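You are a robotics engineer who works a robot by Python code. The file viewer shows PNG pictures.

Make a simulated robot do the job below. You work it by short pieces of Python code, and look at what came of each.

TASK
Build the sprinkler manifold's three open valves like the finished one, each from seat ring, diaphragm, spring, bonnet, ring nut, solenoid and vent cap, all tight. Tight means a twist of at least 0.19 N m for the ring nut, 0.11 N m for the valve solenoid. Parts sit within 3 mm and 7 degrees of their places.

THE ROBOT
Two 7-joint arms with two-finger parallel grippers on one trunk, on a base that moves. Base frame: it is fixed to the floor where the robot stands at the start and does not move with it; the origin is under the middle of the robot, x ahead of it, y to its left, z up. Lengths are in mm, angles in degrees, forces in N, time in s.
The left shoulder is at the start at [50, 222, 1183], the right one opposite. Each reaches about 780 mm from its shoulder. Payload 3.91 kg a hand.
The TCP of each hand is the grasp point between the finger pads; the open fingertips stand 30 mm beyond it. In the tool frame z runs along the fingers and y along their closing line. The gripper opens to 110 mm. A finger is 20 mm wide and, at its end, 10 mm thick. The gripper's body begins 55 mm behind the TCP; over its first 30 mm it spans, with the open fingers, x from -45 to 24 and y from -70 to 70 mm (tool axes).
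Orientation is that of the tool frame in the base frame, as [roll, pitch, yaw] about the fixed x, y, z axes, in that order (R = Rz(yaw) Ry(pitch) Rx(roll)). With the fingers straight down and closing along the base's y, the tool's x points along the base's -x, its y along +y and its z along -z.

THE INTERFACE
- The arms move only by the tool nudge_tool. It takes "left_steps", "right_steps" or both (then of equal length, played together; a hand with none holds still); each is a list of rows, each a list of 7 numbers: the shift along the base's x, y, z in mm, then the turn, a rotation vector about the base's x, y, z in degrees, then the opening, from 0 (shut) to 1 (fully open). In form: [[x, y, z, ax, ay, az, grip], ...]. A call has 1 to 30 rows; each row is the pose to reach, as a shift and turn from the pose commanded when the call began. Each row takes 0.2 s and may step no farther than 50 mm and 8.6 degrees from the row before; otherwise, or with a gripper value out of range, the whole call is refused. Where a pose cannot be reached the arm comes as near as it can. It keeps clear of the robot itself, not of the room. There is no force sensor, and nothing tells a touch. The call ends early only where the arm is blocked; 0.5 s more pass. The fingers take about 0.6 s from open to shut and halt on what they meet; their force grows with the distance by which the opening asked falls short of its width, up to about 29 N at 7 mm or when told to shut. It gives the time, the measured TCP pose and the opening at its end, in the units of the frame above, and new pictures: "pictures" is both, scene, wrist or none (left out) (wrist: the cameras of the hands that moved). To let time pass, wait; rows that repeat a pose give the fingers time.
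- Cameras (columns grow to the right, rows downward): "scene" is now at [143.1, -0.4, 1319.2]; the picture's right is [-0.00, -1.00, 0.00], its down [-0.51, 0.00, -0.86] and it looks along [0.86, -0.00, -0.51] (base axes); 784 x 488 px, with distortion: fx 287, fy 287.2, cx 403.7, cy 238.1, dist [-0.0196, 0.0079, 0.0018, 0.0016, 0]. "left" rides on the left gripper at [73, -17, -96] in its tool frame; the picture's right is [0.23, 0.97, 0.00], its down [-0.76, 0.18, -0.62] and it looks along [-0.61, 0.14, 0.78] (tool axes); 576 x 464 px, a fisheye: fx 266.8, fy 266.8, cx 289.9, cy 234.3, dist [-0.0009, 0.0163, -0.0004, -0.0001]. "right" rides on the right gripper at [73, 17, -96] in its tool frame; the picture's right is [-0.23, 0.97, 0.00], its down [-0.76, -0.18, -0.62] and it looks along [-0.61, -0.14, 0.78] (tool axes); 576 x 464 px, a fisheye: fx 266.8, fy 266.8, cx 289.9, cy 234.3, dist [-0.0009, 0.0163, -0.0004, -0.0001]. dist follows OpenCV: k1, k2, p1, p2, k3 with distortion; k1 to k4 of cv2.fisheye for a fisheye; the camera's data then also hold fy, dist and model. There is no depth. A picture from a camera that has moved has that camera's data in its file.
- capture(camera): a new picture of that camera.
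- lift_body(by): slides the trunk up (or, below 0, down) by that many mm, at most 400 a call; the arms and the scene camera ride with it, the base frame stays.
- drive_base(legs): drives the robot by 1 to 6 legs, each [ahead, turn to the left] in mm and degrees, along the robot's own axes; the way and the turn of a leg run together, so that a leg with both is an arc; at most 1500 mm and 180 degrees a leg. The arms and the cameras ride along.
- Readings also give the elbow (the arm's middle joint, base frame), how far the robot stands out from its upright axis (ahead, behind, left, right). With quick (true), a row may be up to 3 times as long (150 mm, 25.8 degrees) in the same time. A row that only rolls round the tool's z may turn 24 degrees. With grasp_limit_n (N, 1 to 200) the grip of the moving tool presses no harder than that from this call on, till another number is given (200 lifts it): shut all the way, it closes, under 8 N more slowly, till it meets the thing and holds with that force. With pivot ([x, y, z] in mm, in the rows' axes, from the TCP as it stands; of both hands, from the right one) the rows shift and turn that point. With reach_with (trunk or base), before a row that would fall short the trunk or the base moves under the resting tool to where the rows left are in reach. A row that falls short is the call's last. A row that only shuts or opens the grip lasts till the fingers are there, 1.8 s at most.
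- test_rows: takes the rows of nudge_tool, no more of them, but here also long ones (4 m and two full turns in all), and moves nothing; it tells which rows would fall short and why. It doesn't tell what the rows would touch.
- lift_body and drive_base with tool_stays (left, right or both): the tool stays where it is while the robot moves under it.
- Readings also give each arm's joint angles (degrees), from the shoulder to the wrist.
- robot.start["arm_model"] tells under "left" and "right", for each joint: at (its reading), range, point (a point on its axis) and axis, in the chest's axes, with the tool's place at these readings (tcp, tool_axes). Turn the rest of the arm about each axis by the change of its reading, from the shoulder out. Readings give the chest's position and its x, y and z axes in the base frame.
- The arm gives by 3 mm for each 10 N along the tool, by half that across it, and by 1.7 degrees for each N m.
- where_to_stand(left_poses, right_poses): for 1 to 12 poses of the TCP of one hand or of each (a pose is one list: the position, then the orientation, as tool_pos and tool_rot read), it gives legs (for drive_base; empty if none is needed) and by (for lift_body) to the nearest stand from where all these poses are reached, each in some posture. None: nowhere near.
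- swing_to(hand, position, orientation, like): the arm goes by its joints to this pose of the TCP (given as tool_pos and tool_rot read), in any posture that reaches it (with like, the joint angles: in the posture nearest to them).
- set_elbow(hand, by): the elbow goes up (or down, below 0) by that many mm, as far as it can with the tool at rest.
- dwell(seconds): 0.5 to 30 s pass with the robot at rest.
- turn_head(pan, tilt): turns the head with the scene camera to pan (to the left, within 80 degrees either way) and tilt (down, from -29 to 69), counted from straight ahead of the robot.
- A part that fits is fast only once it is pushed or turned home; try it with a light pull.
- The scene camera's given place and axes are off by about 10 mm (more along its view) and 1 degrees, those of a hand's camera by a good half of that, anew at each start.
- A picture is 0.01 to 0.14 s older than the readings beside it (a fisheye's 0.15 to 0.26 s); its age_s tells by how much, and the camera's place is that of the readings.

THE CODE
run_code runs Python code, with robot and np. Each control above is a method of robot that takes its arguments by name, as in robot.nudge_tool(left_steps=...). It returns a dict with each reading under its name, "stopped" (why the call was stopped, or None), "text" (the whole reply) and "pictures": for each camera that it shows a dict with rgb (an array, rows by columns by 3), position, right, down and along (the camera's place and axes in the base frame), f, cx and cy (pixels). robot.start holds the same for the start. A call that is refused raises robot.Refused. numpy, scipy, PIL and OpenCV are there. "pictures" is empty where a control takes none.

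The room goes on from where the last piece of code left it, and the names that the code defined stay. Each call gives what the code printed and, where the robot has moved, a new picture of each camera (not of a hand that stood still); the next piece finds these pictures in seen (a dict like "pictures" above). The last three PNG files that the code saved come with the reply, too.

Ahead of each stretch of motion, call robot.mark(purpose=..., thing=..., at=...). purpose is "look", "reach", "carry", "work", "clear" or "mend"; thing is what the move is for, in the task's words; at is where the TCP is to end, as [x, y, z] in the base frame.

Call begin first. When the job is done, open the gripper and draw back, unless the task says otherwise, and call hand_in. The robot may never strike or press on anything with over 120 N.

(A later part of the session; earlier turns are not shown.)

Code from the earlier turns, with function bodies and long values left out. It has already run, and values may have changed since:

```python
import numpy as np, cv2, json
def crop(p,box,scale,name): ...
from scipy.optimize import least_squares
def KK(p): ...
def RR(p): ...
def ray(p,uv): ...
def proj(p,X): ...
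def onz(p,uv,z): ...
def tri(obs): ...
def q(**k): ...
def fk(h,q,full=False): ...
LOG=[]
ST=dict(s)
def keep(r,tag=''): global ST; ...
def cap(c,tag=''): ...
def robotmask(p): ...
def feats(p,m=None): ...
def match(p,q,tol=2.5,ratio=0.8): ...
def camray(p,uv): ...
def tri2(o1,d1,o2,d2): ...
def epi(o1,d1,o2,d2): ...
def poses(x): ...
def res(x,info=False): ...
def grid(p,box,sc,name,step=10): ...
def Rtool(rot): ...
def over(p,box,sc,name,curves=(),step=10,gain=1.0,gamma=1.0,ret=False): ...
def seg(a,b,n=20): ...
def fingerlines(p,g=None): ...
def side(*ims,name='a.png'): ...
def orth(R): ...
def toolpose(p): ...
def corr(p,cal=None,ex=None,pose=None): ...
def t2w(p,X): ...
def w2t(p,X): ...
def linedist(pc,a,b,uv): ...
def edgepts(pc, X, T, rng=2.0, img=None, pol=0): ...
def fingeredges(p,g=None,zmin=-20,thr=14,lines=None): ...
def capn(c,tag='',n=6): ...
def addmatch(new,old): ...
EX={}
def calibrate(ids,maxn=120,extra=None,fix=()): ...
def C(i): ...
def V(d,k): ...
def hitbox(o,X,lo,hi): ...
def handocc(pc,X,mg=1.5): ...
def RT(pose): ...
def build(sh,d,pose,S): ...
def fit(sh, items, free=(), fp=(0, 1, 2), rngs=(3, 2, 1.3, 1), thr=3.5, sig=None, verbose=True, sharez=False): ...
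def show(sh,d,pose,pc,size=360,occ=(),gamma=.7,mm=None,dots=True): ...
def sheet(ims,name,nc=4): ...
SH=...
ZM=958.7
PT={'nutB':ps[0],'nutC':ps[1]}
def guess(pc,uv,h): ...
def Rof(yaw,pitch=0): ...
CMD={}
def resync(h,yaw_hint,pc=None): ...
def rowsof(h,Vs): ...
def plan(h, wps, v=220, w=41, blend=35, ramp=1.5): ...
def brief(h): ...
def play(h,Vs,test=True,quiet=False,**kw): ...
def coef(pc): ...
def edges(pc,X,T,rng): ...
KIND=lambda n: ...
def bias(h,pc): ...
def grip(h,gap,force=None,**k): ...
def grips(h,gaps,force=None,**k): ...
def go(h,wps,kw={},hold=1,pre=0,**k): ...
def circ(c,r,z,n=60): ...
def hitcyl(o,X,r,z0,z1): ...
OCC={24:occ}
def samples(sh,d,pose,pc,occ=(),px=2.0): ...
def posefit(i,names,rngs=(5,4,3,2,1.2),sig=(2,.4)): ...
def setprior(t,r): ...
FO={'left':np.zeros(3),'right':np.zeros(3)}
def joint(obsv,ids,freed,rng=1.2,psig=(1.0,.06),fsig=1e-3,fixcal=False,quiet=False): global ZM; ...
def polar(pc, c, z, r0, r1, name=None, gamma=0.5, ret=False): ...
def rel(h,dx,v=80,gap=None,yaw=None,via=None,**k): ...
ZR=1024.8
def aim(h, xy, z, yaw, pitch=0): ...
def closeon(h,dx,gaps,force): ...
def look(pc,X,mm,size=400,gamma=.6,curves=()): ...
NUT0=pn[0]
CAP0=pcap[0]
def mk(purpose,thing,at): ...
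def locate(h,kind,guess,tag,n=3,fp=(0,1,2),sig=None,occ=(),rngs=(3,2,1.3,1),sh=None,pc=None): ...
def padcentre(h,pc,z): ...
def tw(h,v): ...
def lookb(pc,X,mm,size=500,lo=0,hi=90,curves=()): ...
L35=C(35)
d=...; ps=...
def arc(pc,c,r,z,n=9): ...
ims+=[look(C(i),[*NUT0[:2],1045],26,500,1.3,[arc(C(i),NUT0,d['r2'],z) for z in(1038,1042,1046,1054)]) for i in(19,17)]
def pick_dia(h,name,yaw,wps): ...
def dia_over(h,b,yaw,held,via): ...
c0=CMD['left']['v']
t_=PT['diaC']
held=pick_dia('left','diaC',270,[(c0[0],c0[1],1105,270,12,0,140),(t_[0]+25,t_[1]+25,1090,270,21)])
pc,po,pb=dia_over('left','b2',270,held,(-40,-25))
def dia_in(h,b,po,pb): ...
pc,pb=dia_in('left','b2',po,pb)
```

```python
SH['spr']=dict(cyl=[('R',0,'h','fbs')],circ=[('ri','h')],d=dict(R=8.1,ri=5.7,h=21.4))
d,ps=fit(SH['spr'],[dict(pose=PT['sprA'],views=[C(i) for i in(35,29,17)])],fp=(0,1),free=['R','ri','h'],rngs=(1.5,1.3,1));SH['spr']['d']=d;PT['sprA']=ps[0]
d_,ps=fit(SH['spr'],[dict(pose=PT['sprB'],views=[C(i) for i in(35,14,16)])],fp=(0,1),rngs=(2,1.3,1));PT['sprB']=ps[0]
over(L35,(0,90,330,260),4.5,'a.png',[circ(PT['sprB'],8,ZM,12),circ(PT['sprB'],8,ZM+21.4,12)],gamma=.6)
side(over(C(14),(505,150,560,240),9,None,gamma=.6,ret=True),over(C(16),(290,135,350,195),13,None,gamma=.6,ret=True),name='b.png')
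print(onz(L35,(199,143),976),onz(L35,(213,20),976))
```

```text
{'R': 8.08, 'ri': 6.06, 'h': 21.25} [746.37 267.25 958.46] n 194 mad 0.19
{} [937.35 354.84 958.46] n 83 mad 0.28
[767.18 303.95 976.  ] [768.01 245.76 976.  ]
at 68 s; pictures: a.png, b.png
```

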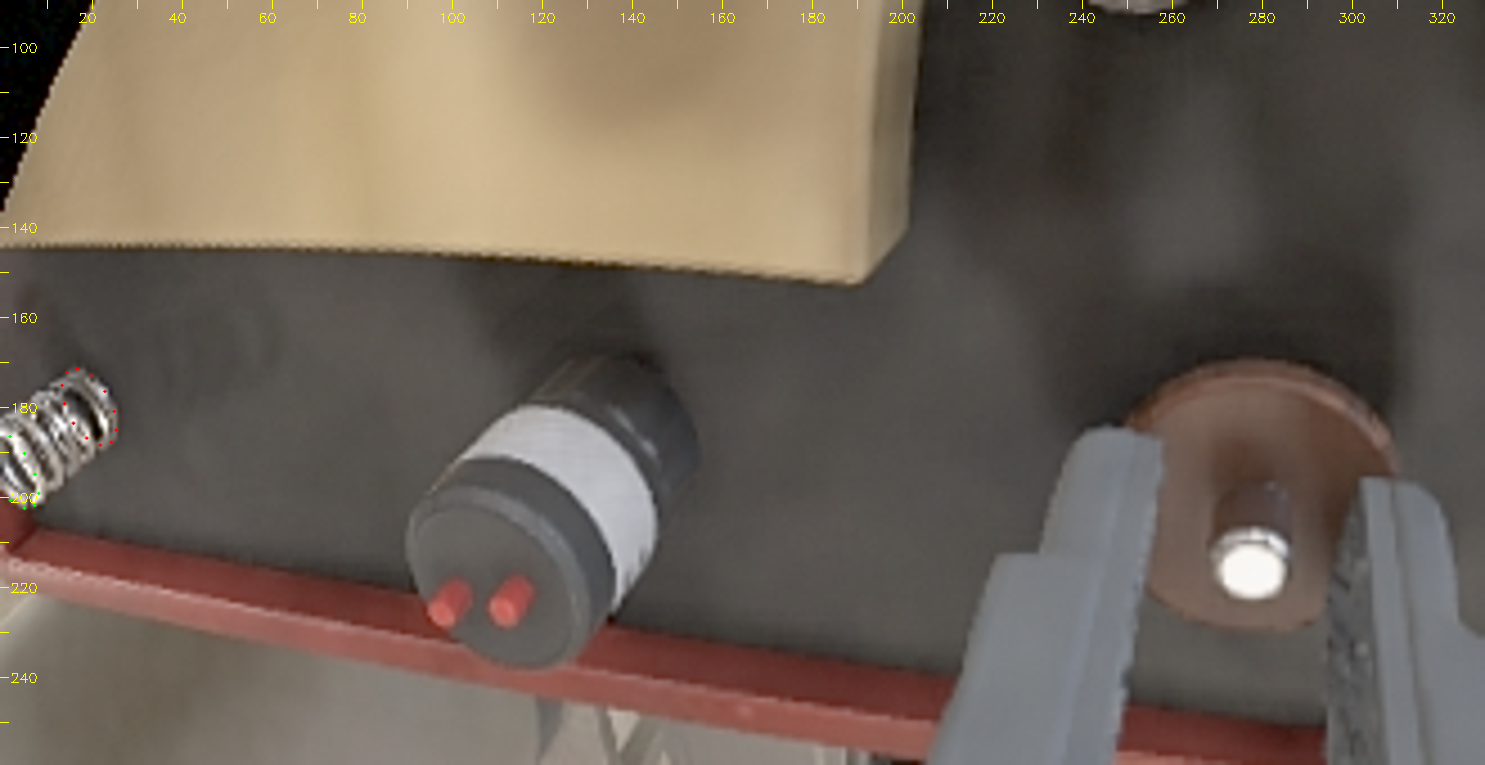

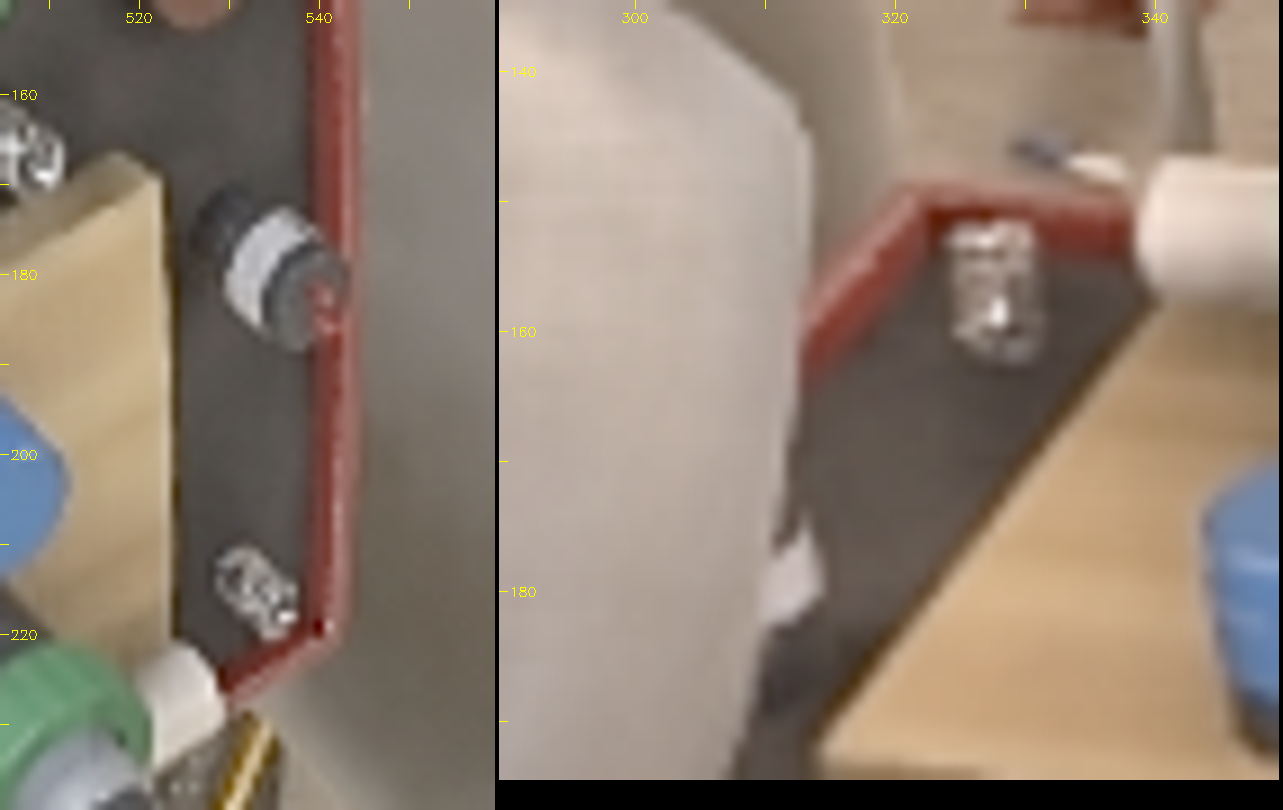

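```python
for uv in((6,207.5),(80,217),(150,229),(205,239.5)): print('wall foot',onz(L35,uv,ZM))
for z in(968,972,976): print('wall top',z,onz(L35,(80,223.5),z),onz(L35,(150,237.5),z))
print('board corner',onz(L35,(190.5,152.3),976),onz(L35,(201,141),ZM),onz(L35,(2,144),976),onz(L35,(204.5,92),ZM))
print('rear',onz(C(16),(335,154.3),ZM),onz(C(14),(532,222),ZM))
def testposes(h,Vs):
    print(robot.test_rows(**{h+'_steps':rowsof(h,np.array(Vs,float))})['text'])
testposes('left',[(746,267,1060,250,26,0),(746,267,997,250,26,0),(882,112,1100,280,26,0),(882,112,1100,360,26,0),(900,330,1130,390,26,-12),(937,355,1060,390,26,-12),(937,355,998,390,26,-12),(937,355,1130,390,26,-12),(886,-5,1110,390,26,-12),(886,-5,1058,390,26,-12)])
print(Rof(390,-12)[:,2],Rof(390,12)[:,2])
```

```text
wall foot [976.42 388.29 958.46]
wall foot [872.09 380.74 958.46]
wall foot [807.1  379.14 958.46]
wall foot [765.3  379.58 958.46]
wall top 968 [864.55 378.54 968.  ] [802.95 378.3  968.  ]
wall top 972 [860.49 374.76 972.  ] [800.8  374.52 972.  ]
wall top 976 [856.42 370.98 976.  ] [798.64 370.75 976.  ]
board corner [771.28 309.48 976.  ] [770.97 309.43 958.46] [921.46 314.66 976.  ] [771.76 281.84 958.46]
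rear [973.97 351.95 958.46] [974.74 362.49 958.46]
every row is in reach
[ 0.18  0.1  -0.98] [-0.18 -0.1  -0.98]
at 68 s; pictures: scene
```

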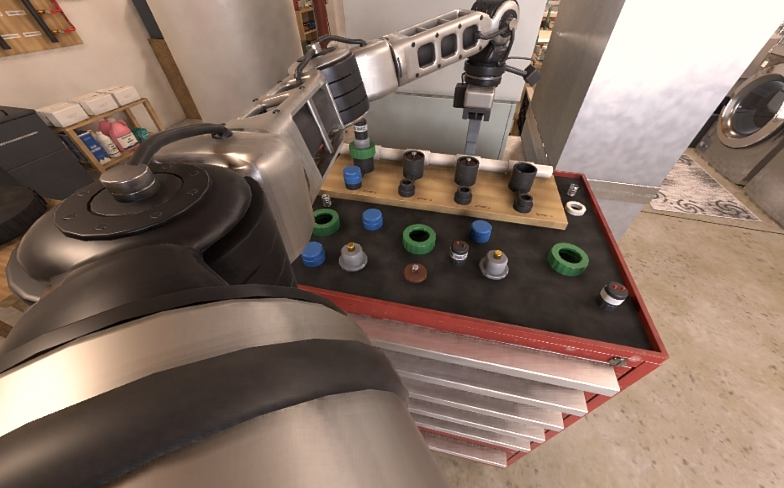

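```python
tg=aim('left',PT['sprA'],ZM+39.3,380);c0=CMD['left']['v'];mk('reach','spring',tg)
go('left',[(c0[0]-8,c0[1]+10,1105,282,14),(tg[0]+10,tg[1]-20,1095,368,25),(tg[0],tg[1],1040,380,25),(*tg,380,25,0,70)],v=220,ramp=2)
pc,po=locate('left','spr',PT['sprA'],'sprA pre');e=w2t(pc,po[:3])-FO['left']*[1,1,0]
side(show(SH['spr'],SH['spr']['d'],po,pc,600,mm=24,gamma=.7),look(pc,po[:3]+[0,0,10],24,600))
```

```text
left t 72.5 pos [744.1, 268.6, 996.9] err [-0.51  1.38 -0.86] rot [179.9, 0.0, 19.7] gap 24.6 j [83.2, 116.7, -90.6, 104.3, -88.7, 82.6, 51.8] chest z 1209.8 
#47 sprA pre at [746.32 268.55 958.01] in pads [ 0.69 -0.12 38.82] n 56/95 mad 0.37
at 73 s; pictures: scene, left, a.png
```

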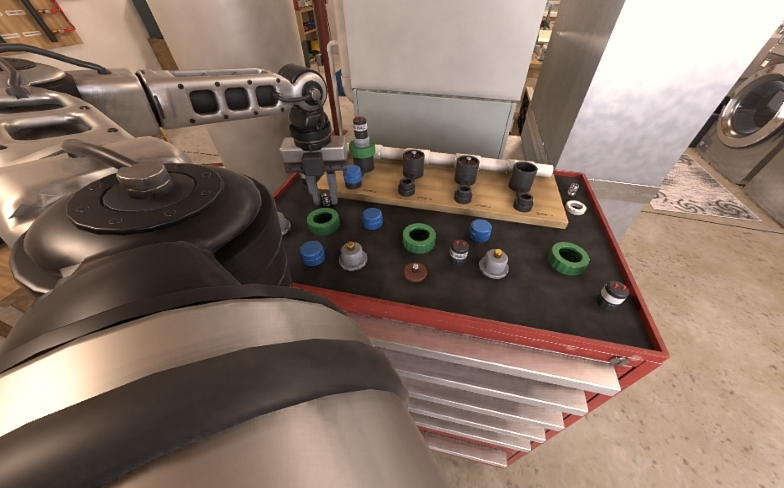

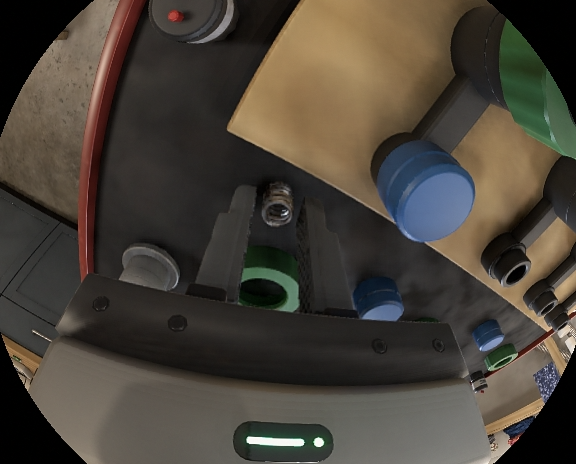

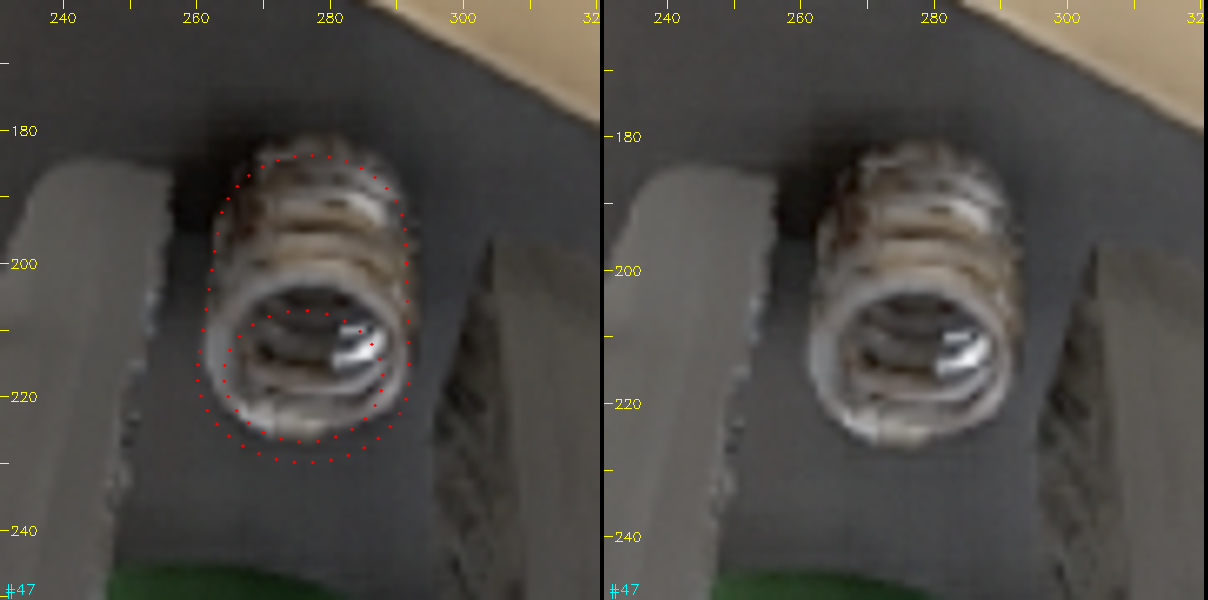

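```python
L47=pc
pc,po=locate('left','spr',po+np.r_[tw('left',[2,0,0]),0,0],'sprA pre',pc=L47,rngs=(1.5,1.2,1))
im1=show(SH['spr'],SH['spr']['d'],po,pc,500,mm=24,gamma=.7)
PT['cap0']=CAP0.copy()
e=posefit(47,['cap0','v1','v2','capB','nutA'],rngs=(5,4,3,2,1.2),sig=(2,.1));EX[47]=e
side(im1,over(C(47),(330,110,576,350),3,None,[np.vstack([samples(SH[KIND(n)],SH[KIND(n)]['d'],PT[n],C(47))[1] for n in('cap0','v1','v2','capB')])],ret=True))
print(L47['T'],CMD['left']['v'])
```

```text
#47 sprA pre at [747.35 268.94 956.12] in pads [ 1.79 -0.14 40.71] n 78/95 mad 0.38
47 [-0.46 -2.39  2.4   0.05  0.01  0.05] {'cap0': 0.3, 'v1': 0.23, 'v2': 0.35, 'capB': 0.32, 'nutA': 0.43}
[743.93 268.27 996.83] [744.61 267.22 997.76 380.    25.     0.  ]
at 73 s; pictures: a.png
```

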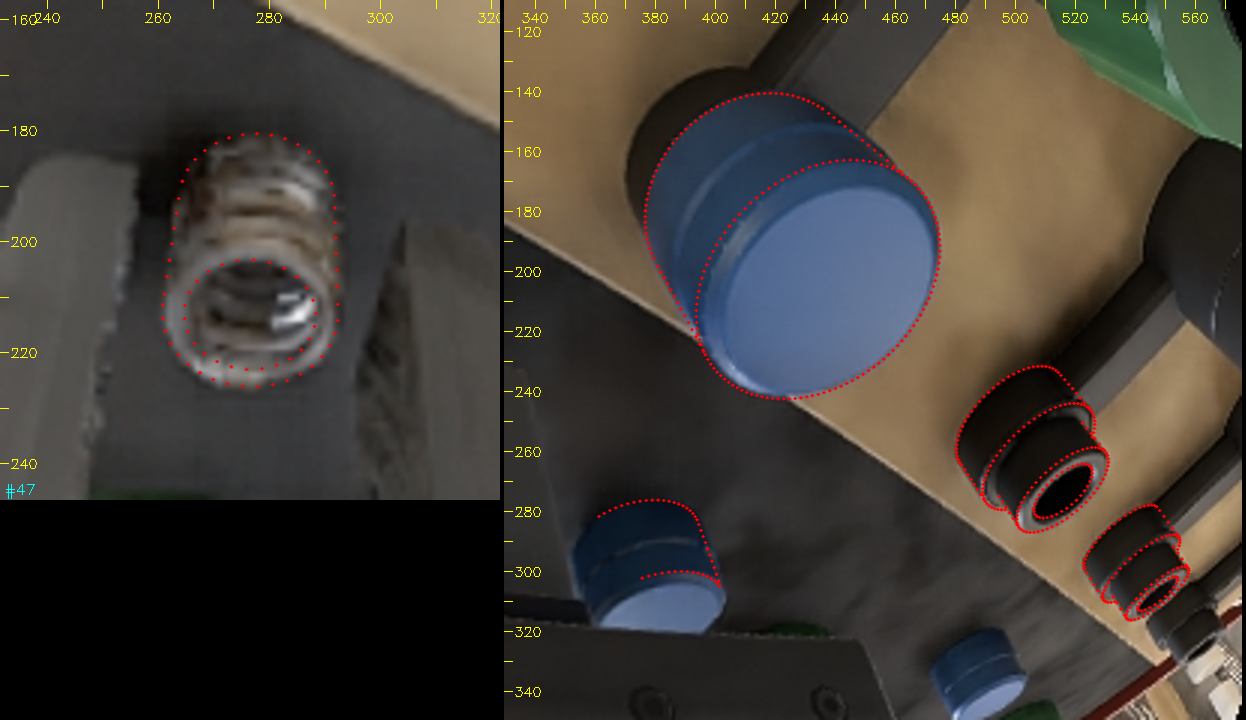

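```python
SH['spr']['d'].update(R=7.9,ri=5.8)
closeon('left',tw('left',[1.8,-.14,1.3]),[22,19,14,14,14],5)
pc,po=locate('left','spr',po,'sprA held',3,rngs=(2,1.5,1.2,1),sig={2:1})
assert 14.5<ST['left_finger_gap']<17.5
held=w2t(pc,po[:3]);g=14
def spr_over(h,b,yaw,held,wps,pitch=0):
    tg=PT[b][:3]-Rof(yaw,pitch)@held;tg[2]+=ZR+6.8+6-PT[b][2]
    mk('carry','spring',tg-[0,0,18])
    go(h,wps+[(tg[0],tg[1],1110,yaw,g,pitch,120),(*tg,yaw,g,pitch,60)],v=200,ramp=2)
    pc=corr(capn(h,'spr over',4))
    pc,po=locate(h,'spr',t2w(pc,held),'spr over '+b,pc=pc,rngs=(1.5,1,1),sig={2:.3})
    im=show(SH['spr'],SH['spr']['d'],po,pc,500,mm=24)
    OCC[pc['i']]=[(po,9,po[2]-.5,po[2]+22)]
    _,pb=locate(h,'body',PT[b],b,pc=pc,sig={2:1},rngs=(4,3,2,1.3,1));print('offset',pb[:3]-po[:3])
    side(im,show(SH['body'],SH['body']['d'],pb,pc,500,gamma=.55,mm=34),cv2.resize(polar(pc,pb,pb[2],[19.3,23.5],30),(500,500)))
    return pc,po,pb
c0=CMD['left']['v']
pc,po,pb=spr_over('left','b1',380,held,[(c0[0],c0[1],1085,380,g,0,110),(845,135,1120,380,g)])
```

```text
left t 74.0 pos [745.3, 266.3, 996.0] err [-0.96 -1.67 -0.46] rot [179.9, 0.0, 19.7] gap 16.3 j [83.1, 116.4, -90.7, 103.8, -88.6, 82.4, 51.5] chest z 1209.8 
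#48 sprA held at [747.72 269.12 956.1 ] in pads [ 1.16 -2.31 40.24] n 44/64 mad 0.38
left t 77.1 pos [880.1, 110.1, 1077.7] err [-0.31  0.26 -0.14] rot [179.9, -0.1, 19.7] gap 16.3 j [78.0, 75.7, -63.5, 70.0, -98.0, 102.7, 57.0] chest z 1217.2 
#49 spr over b1 at [ 882.26  112.61 1037.89] in pads [ 1.09 -2.71 40.35] n 41/63 mad 0.38
#49 b1 at [ 883.52  113.73 1023.2 ] in pads [ 2.65 -3.37 55.04] n 132/167 mad 0.13
offset [  1.26   1.12 -14.69]
at 77 s; pictures: scene, left, a.png
```

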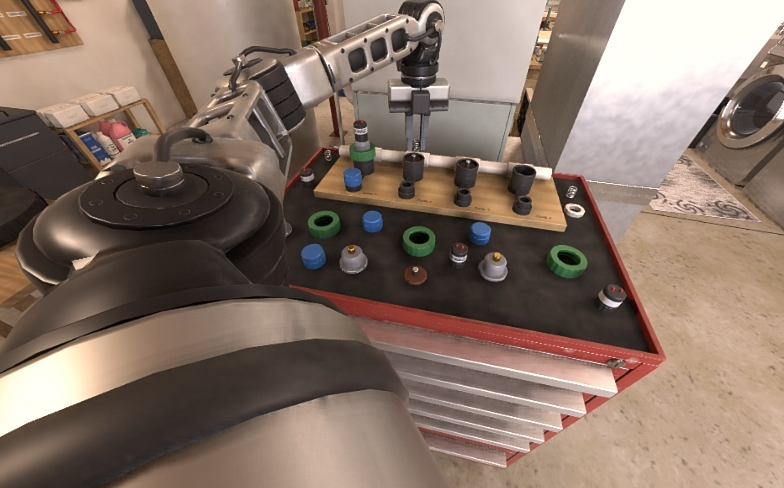

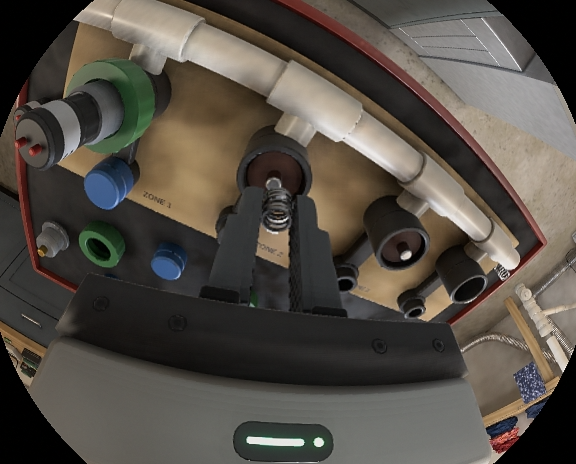

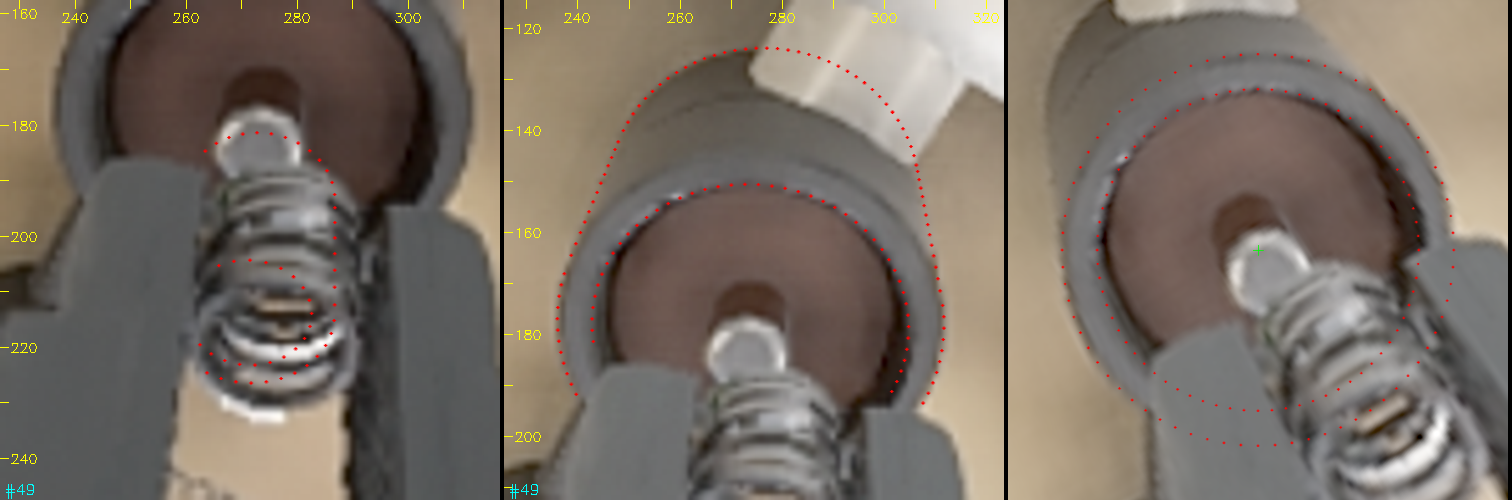

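```python
L49=pc;pb49=pb
EX[48]=posefit(48,['cap0','v1','v2','capB','nutA'],rngs=(5,4,3,2,1.2),sig=(2,.1));L48=C(48)
def heldfit(h,pc,kind,z,x0=0,rngs=(2,1.3,1),pitch=None,sh=None,sz=.5):
    # part centred between the pads; only its near and far edges are used
    sh=sh or SH[kind];x=np.array([x0,z]);d=sh['d']
    for rng in rngs:
        mkp=lambda x:np.r_[t2w(pc,[FO[h][0]+x[0],FO[h][1],x[1]]),0,0]
        S,X,T=samples(sh,d,mkp(x),pc);k=abs(T@pc['Rt'][:,1])>.6;S=[a for a,b in zip(S,k) if b]
        uv,nn,st=edges(pc,X[k],T[k],rng);w=np.minimum(1,st/14)*(st>3.5)
        def f(y):
            e=((proj(pc,build(sh,d,mkp(y),S))-uv)*nn).sum(1)/.5
            return np.r_[w*np.sign(e)*np.sqrt(np.log1p(e*e)),(y[1]-z)/sz]
        x=least_squares(f,x).x
    print('held at',x);return mkp(x)
print(w2t(C(47),PT['sprA'][:3])-FO['left']*[1,1,0],w2t(L48,PT['sprA'][:3])-FO['left']*[1,1,0])
zz=w2t(L48,PT['sprA'][:3])[2]
o_=OCC.pop(49)
p48=heldfit('left',L48,'spr',zz,-.5);po=heldfit('left',L49,'spr',zz,-1)
sheet([show(SH['spr'],SH['spr']['d'],p48,L48,500,mm=24),show(SH['spr'],SH['spr']['d'],po,L49,500,mm=24),look(L49,pb[:3],26,500,curves=[circ(pb,4.4,pb[2]+6.8,20),circ(pb,4.4,pb[2]-6,20)])],'a.png',3)
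print('offset',pb[:3]-po[:3])
```

```text
48 [-0.07  0.76  0.17  0.11  0.01  0.05] {'cap0': 0.44, 'v1': 0.25, 'v2': 0.44, 'capB': 0.32, 'nutA': 0.27}
[ 1.54 -0.94 40.77] [-0.94 -0.19 38.05]
held at [-0.38 38.09]
held at [-1.3  38.05]
offset [  2.6    4.47 -16.99]
at 77 s; pictures: a.png
```

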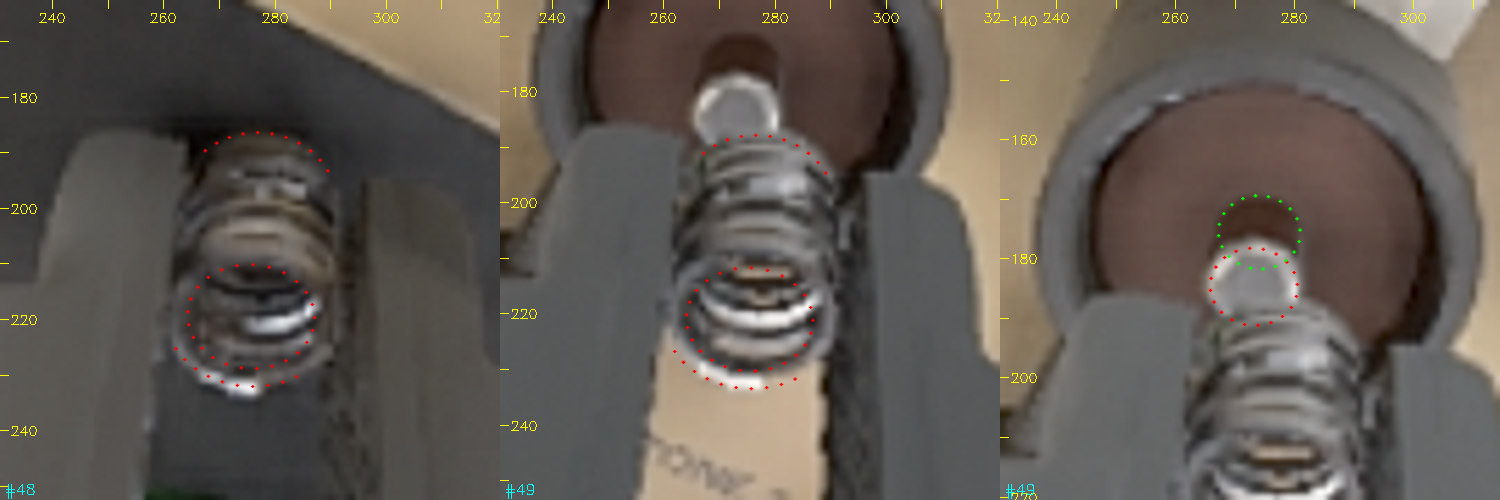

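```python
off=tw('left',[3.45,-3.37,0]);c0=CMD['left']['v'].copy();print(off)
play('left',[c0+np.r_[off[:2]*a,z,0,0,0] for a,z in((.5,-1),(.9,-3),(1,-5.5),(1,-9),(1,-13),(1,-17),(1,-20.5),(1,-22.4),(1,-22.4))])
pc,pb=locate('left','body',pb,'b1 spr in',3,sig={2:1})
po=heldfit('left',pc,'spr',38.05,-.7)
side(look(pc,pb[:3],30,600,curves=[circ(pb,5.8,pb[2]+15.3,20)]),show(SH['spr'],SH['spr']['d'],po,pc,600,mm=24))
```

```text
[ 2.09  4.35 -0.  ]
left t 79.0 pos [883.0, 113.1, 1055.2] err [ 0.51 -1.09 -0.24] rot [179.9, -0.1, 19.7] gap 16.3 j [74.9, 76.6, -64.3, 70.1, -97.1, 99.0, 56.5] chest z 1217.2 
#50 b1 spr in at [ 884.96  112.75 1023.06] in pads [ 0.05  0.34 32.46] n 150/178 mad 0.25
held at [-0.4  37.91]
at 79 s; pictures: scene, left, a.png
```

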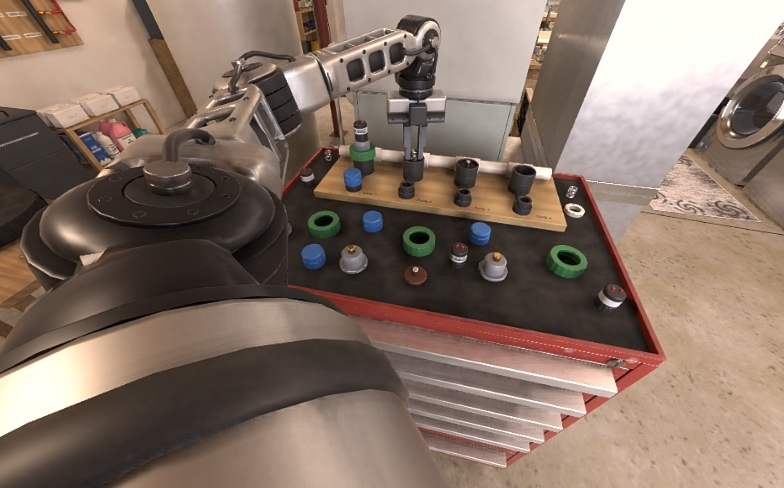

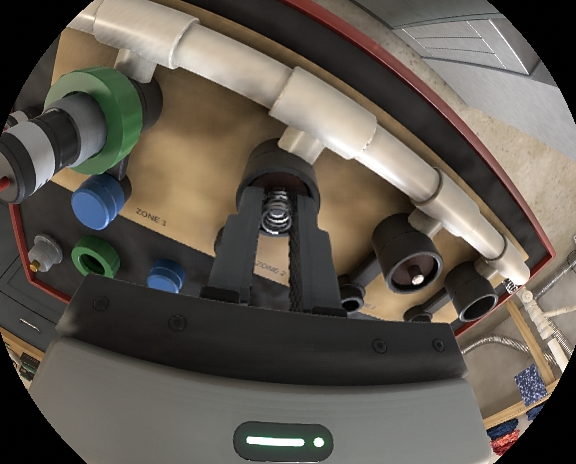

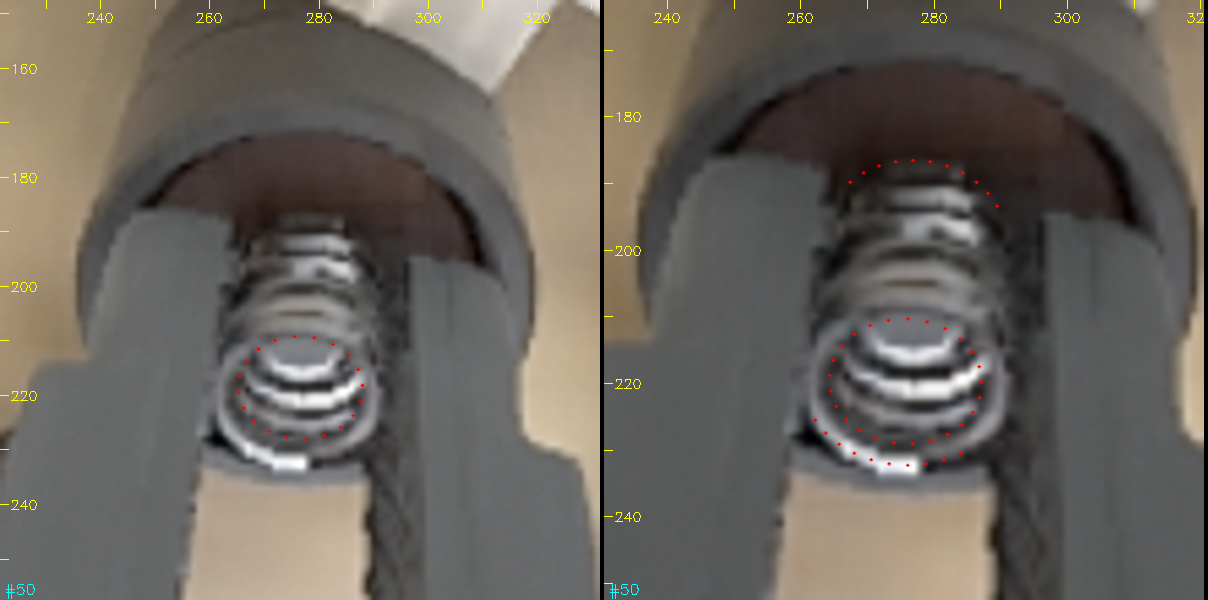

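```python
c0=CMD['left']['v'].copy();mk('clear','spring',c0[:3]+[0,0,35])
play('left',[c0+np.r_[0,0,z,0,dg,0] for z,dg in((0,8),(0,12),(3,12),(12,12),(26,12),(36,12),(38,12))],grasp_limit_n=200)
pc,pb=locate('left','body',PT['b1'],'b1 spr done',3,sig={2:1},occ=[(PT['b1'],9,1018,1040)],rngs=(4,3,2,1.3,1))
im1=look(pc,pb[:3]+[0,0,5],30,600,curves=[circ(pb,5.8,pb[2]+15.3,20)])
yaw,pt=395,-12;R=Rof(yaw,pt)
tg=PT['sprB'][:3]+[0,0,16]-R@np.r_[FO['left'][:2],24];mk('reach','spring',tg)
go('left',[(c0[0],c0[1]+10,1150,382,26,-2),(tg[0]-8,tg[1]-15,1150,yaw,26,pt),(tg[0],tg[1],1060,yaw,26,pt,150),(*tg,yaw,26,pt,70)],v=200,ramp=2)
pc,po=locate('left','spr',PT['sprB'],'sprB pre',sig={2:1})
side(im1,show(SH['spr'],SH['spr']['d'],po,pc,600,mm=24,gamma=.7))
```

```text
left t 81.0 pos [881.6, 113.0, 1093.7] err [-0.89 -1.19  0.26] rot [179.9, -0.1, 19.7] gap 26.1 j [79.6, 75.4, -62.2, 68.8, -99.1, 105.4, 55.8] chest z 1217.2 
#51 b1 spr done at [ 883.8   111.78 1025.41] in pads [-0.33  1.1  68.44] n 149/208 mad 0.13
left t 84.6 pos [930.2, 350.6, 997.9] err [-1.4  -0.92  0.31] rot [-179.8, -12.0, 34.7] gap 26.1 j [64.3, 87.1, -70.5, 44.0, -93.9, 75.3, 37.1] chest z 1217.2 
#52 sprB pre at [937.94 354.   959.1 ] in pads [-1.5   0.54 39.94] n 68/83 mad 0.25
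at 85 s; pictures: scene, left, a.png
```

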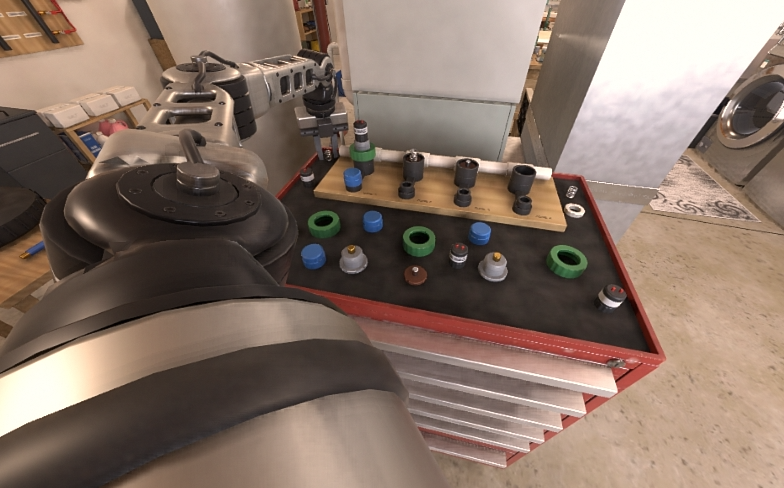

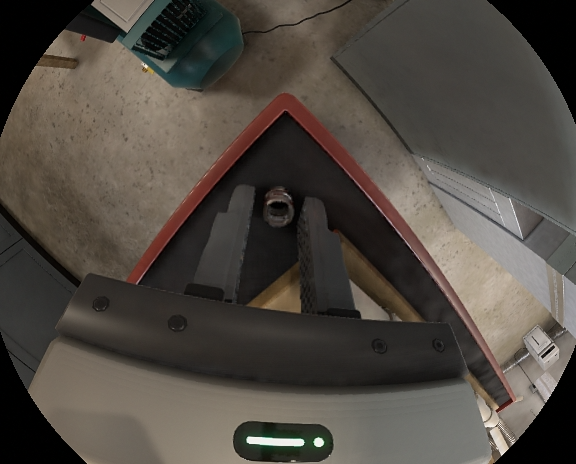

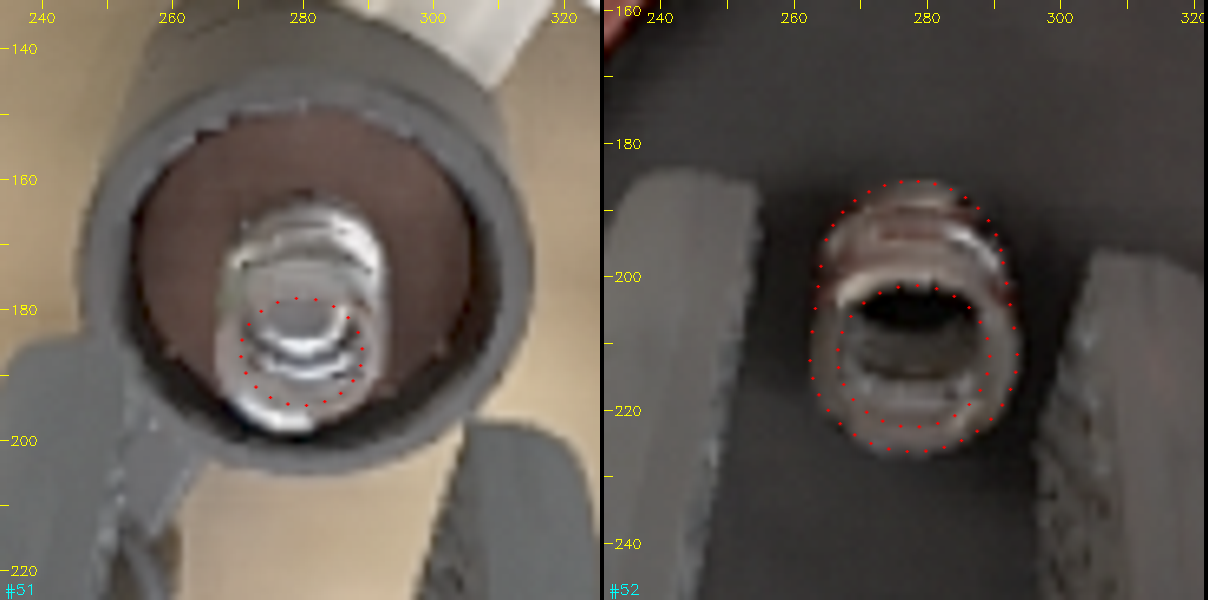

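```python
closeon('left',tw('left',[0,.5,0]),[22.5,19,14,14,14],5)
assert 14.5<ST['left_finger_gap']<17.5
pc=corr(capn('left','sprB held',3));po=heldfit('left',pc,'spr',39.9,-1.5,sz=.3);held=w2t(pc,po[:3]);im0=show(SH['spr'],SH['spr']['d'],po,pc,500,mm=24)
def spr_over(h,b,yaw,held,wps,pitch=0,ims=[]):
    g=14;tg=PT[b][:3]-Rof(yaw,pitch)@held;tg[2]+=ZR+6.8+8-PT[b][2]
    mk('carry','spring',tg-[0,0,20])
    go(h,wps+[(tg[0],tg[1],1110,yaw,g,pitch,120),(*tg,yaw,g,pitch,60)],v=200,ramp=2)
    pc=corr(capn(h,'spr over',4))
    po=heldfit(h,pc,'spr',held[2],held[0]-FO[h][0],rngs=(1.3,1),sz=.2)
    im=show(SH['spr'],SH['spr']['d'],po,pc,500,mm=24)
    OCC[pc['i']]=[(po,9,po[2]-.5,po[2]+22)]
    _,pb=locate(h,'body',PT[b],b,pc=pc,sig={2:1},rngs=(4,3,2,1.3,1));print('offset',pb[:3]-po[:3])
    side(*ims,im,look(pc,pb[:3],32,500,curves=[circ(pb,4.4,pb[2]+6.8,20),circ(pb,19.3,pb[2],40)]))
    return pc,po,pb
c0=CMD['left']['v']
pc,po,pb=spr_over('left','b2',395,held,[(c0[0],c0[1],1080,395,14,-12,120),(c0[0]-8,c0[1]-12,1165,395,14,-12),(880,60,1160,395,14,-12)],-12,[im0])
```

```text
left t 86.0 pos [930.2, 350.6, 997.8] err [-1.69 -0.51  0.21] rot [-179.8, -12.0, 34.7] gap 16.3 j [64.3, 87.1, -70.5, 44.0, -93.9, 75.3, 37.1] chest z 1217.2 
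held at [-1.45 39.83]
left t 90.6 pos [880.5, -11.2, 1077.9] err [ 0.98 -1.38 -0.61] rot [-179.8, -12.0, 34.7] gap 16.3 j [77.5, 59.2, -61.6, 72.9, -114.0, 104.7, 86.7] chest z 1222.8 
held at [-1.68 39.77]
#54 b2 at [ 888.92   -5.01 1024.04] in pads [-2.4  -0.41 55.  ] n 113/131 mad 0.13
offset [  1.75   1.77 -15.05]
at 91 s; pictures: scene, left, a.png
```

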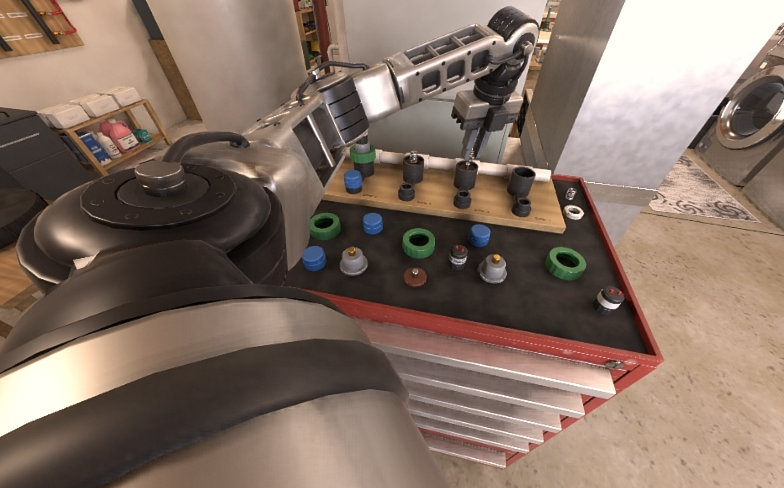

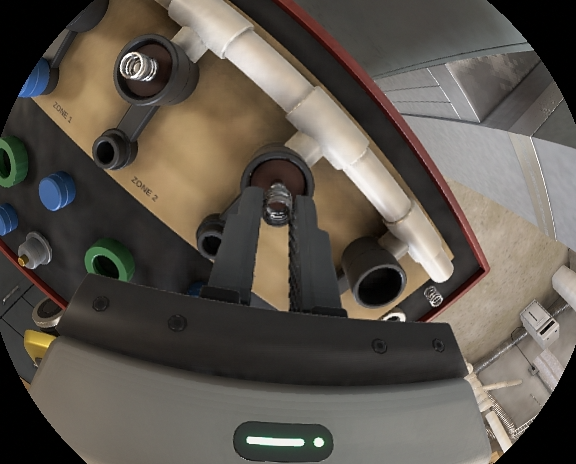

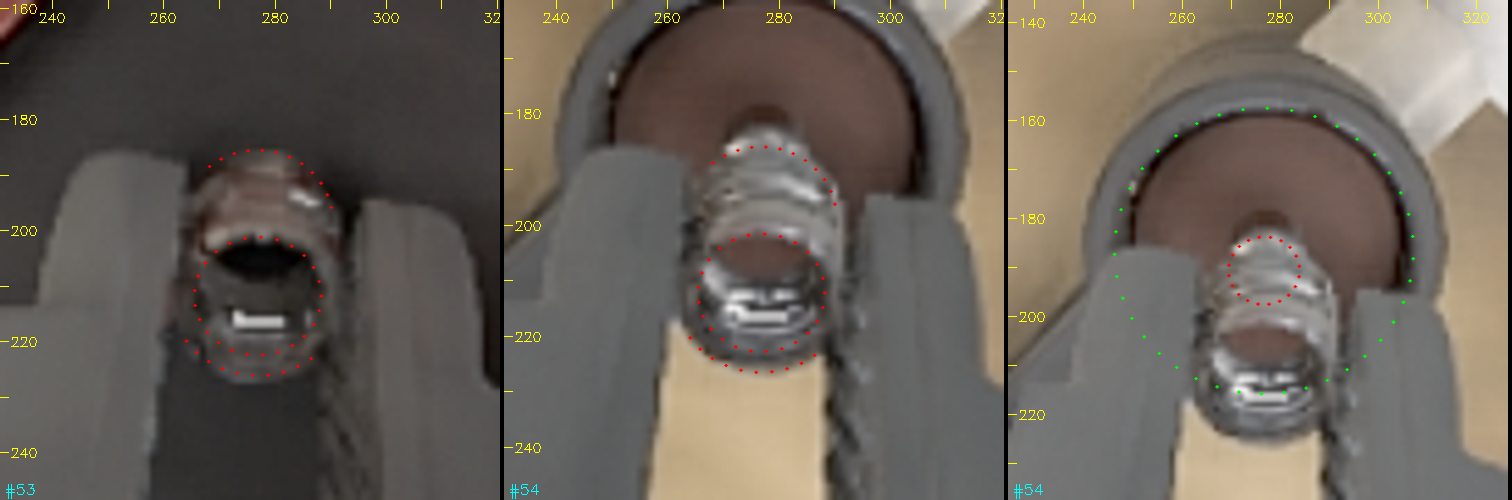

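```python
def spr_in(h,b,po,pb,held):
    off=pb[:3]-po[:3];dz=off[2]-6+.5;c0=CMD[h]['v'].copy()
    play(h,[c0+np.r_[off[:2]*a,z,0,0,0] for a,z in((.5,-1),(.9,-3),(1,-5.5),(1,-9),(1,-13),(1,dz+4),(1,dz),(1,dz))])
    pc=corr(capn(h,'spr in',3));po=heldfit(h,pc,'spr',held[2],held[0]-FO[h][0],rngs=(1.3,1),sz=.5)
    pc,pb=locate(h,'body',pb,b+' spr in',pc=pc,sig={2:1},occ=[(po,9,po[2],po[2]+22)]);off=pb[:3]-po[:3];print('offset',off)
    im=look(pc,pb[:3],30,600,curves=[circ(pb,5.8,pb[2]+15.3,20)])
    assert np.hypot(*off[:2])<2 and off[2]>3.5
    c0=CMD[h]['v'].copy();mk('clear','spring',c0[:3]+[0,0,35])
    play(h,[c0+np.r_[0,0,z,0,dg,0] for z,dg in((0,8),(0,12),(3,12),(12,12),(26,12),(36,12),(38,12))],grasp_limit_n=200)
    pc,pb=locate(h,'body',pb,b+' spr done',3,sig={2:1},occ=[(pb,9,1018,1040)],rngs=(4,3,2,1.3,1))
    side(im,look(pc,pb[:3]+[0,0,5],30,600,curves=[circ(pb,5.8,pb[2]+15.3,20)]))
spr_in('left','b2',po,pb,held)
```

```text
left t 92.2 pos [881.1, -8.4, 1058.2] err [-0.17 -0.35  0.24] rot [-179.8, -12.0, 34.7] gap 16.3 j [75.0, 59.6, -61.9, 73.0, -114.1, 102.0, 87.0] chest z 1222.8 
held at [-1.45 39.25]
#55 b2 spr in at [ 888.39   -4.65 1022.45] in pads [-0.81  0.47 36.5 ] n 132/159 mad 0.25
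offset [ 0.33 -0.36  2.82]
Traceback (most recent call last):
  File "code65", line 13, in <module>
    spr_in('left','b2',po,pb,held)
    ~~~~~~^^^^^^^^^^^^^^^^^^^^^^^^
  File "code65", line 8, in spr_in
    assert np.hypot(*off[:2])<2 and off[2]>3.5
           ^^^^^^^^^^^^^^^^^^^^^^^^^^^^^^^^^^^
AssertionError
at 92 s; pictures: scene, left
```

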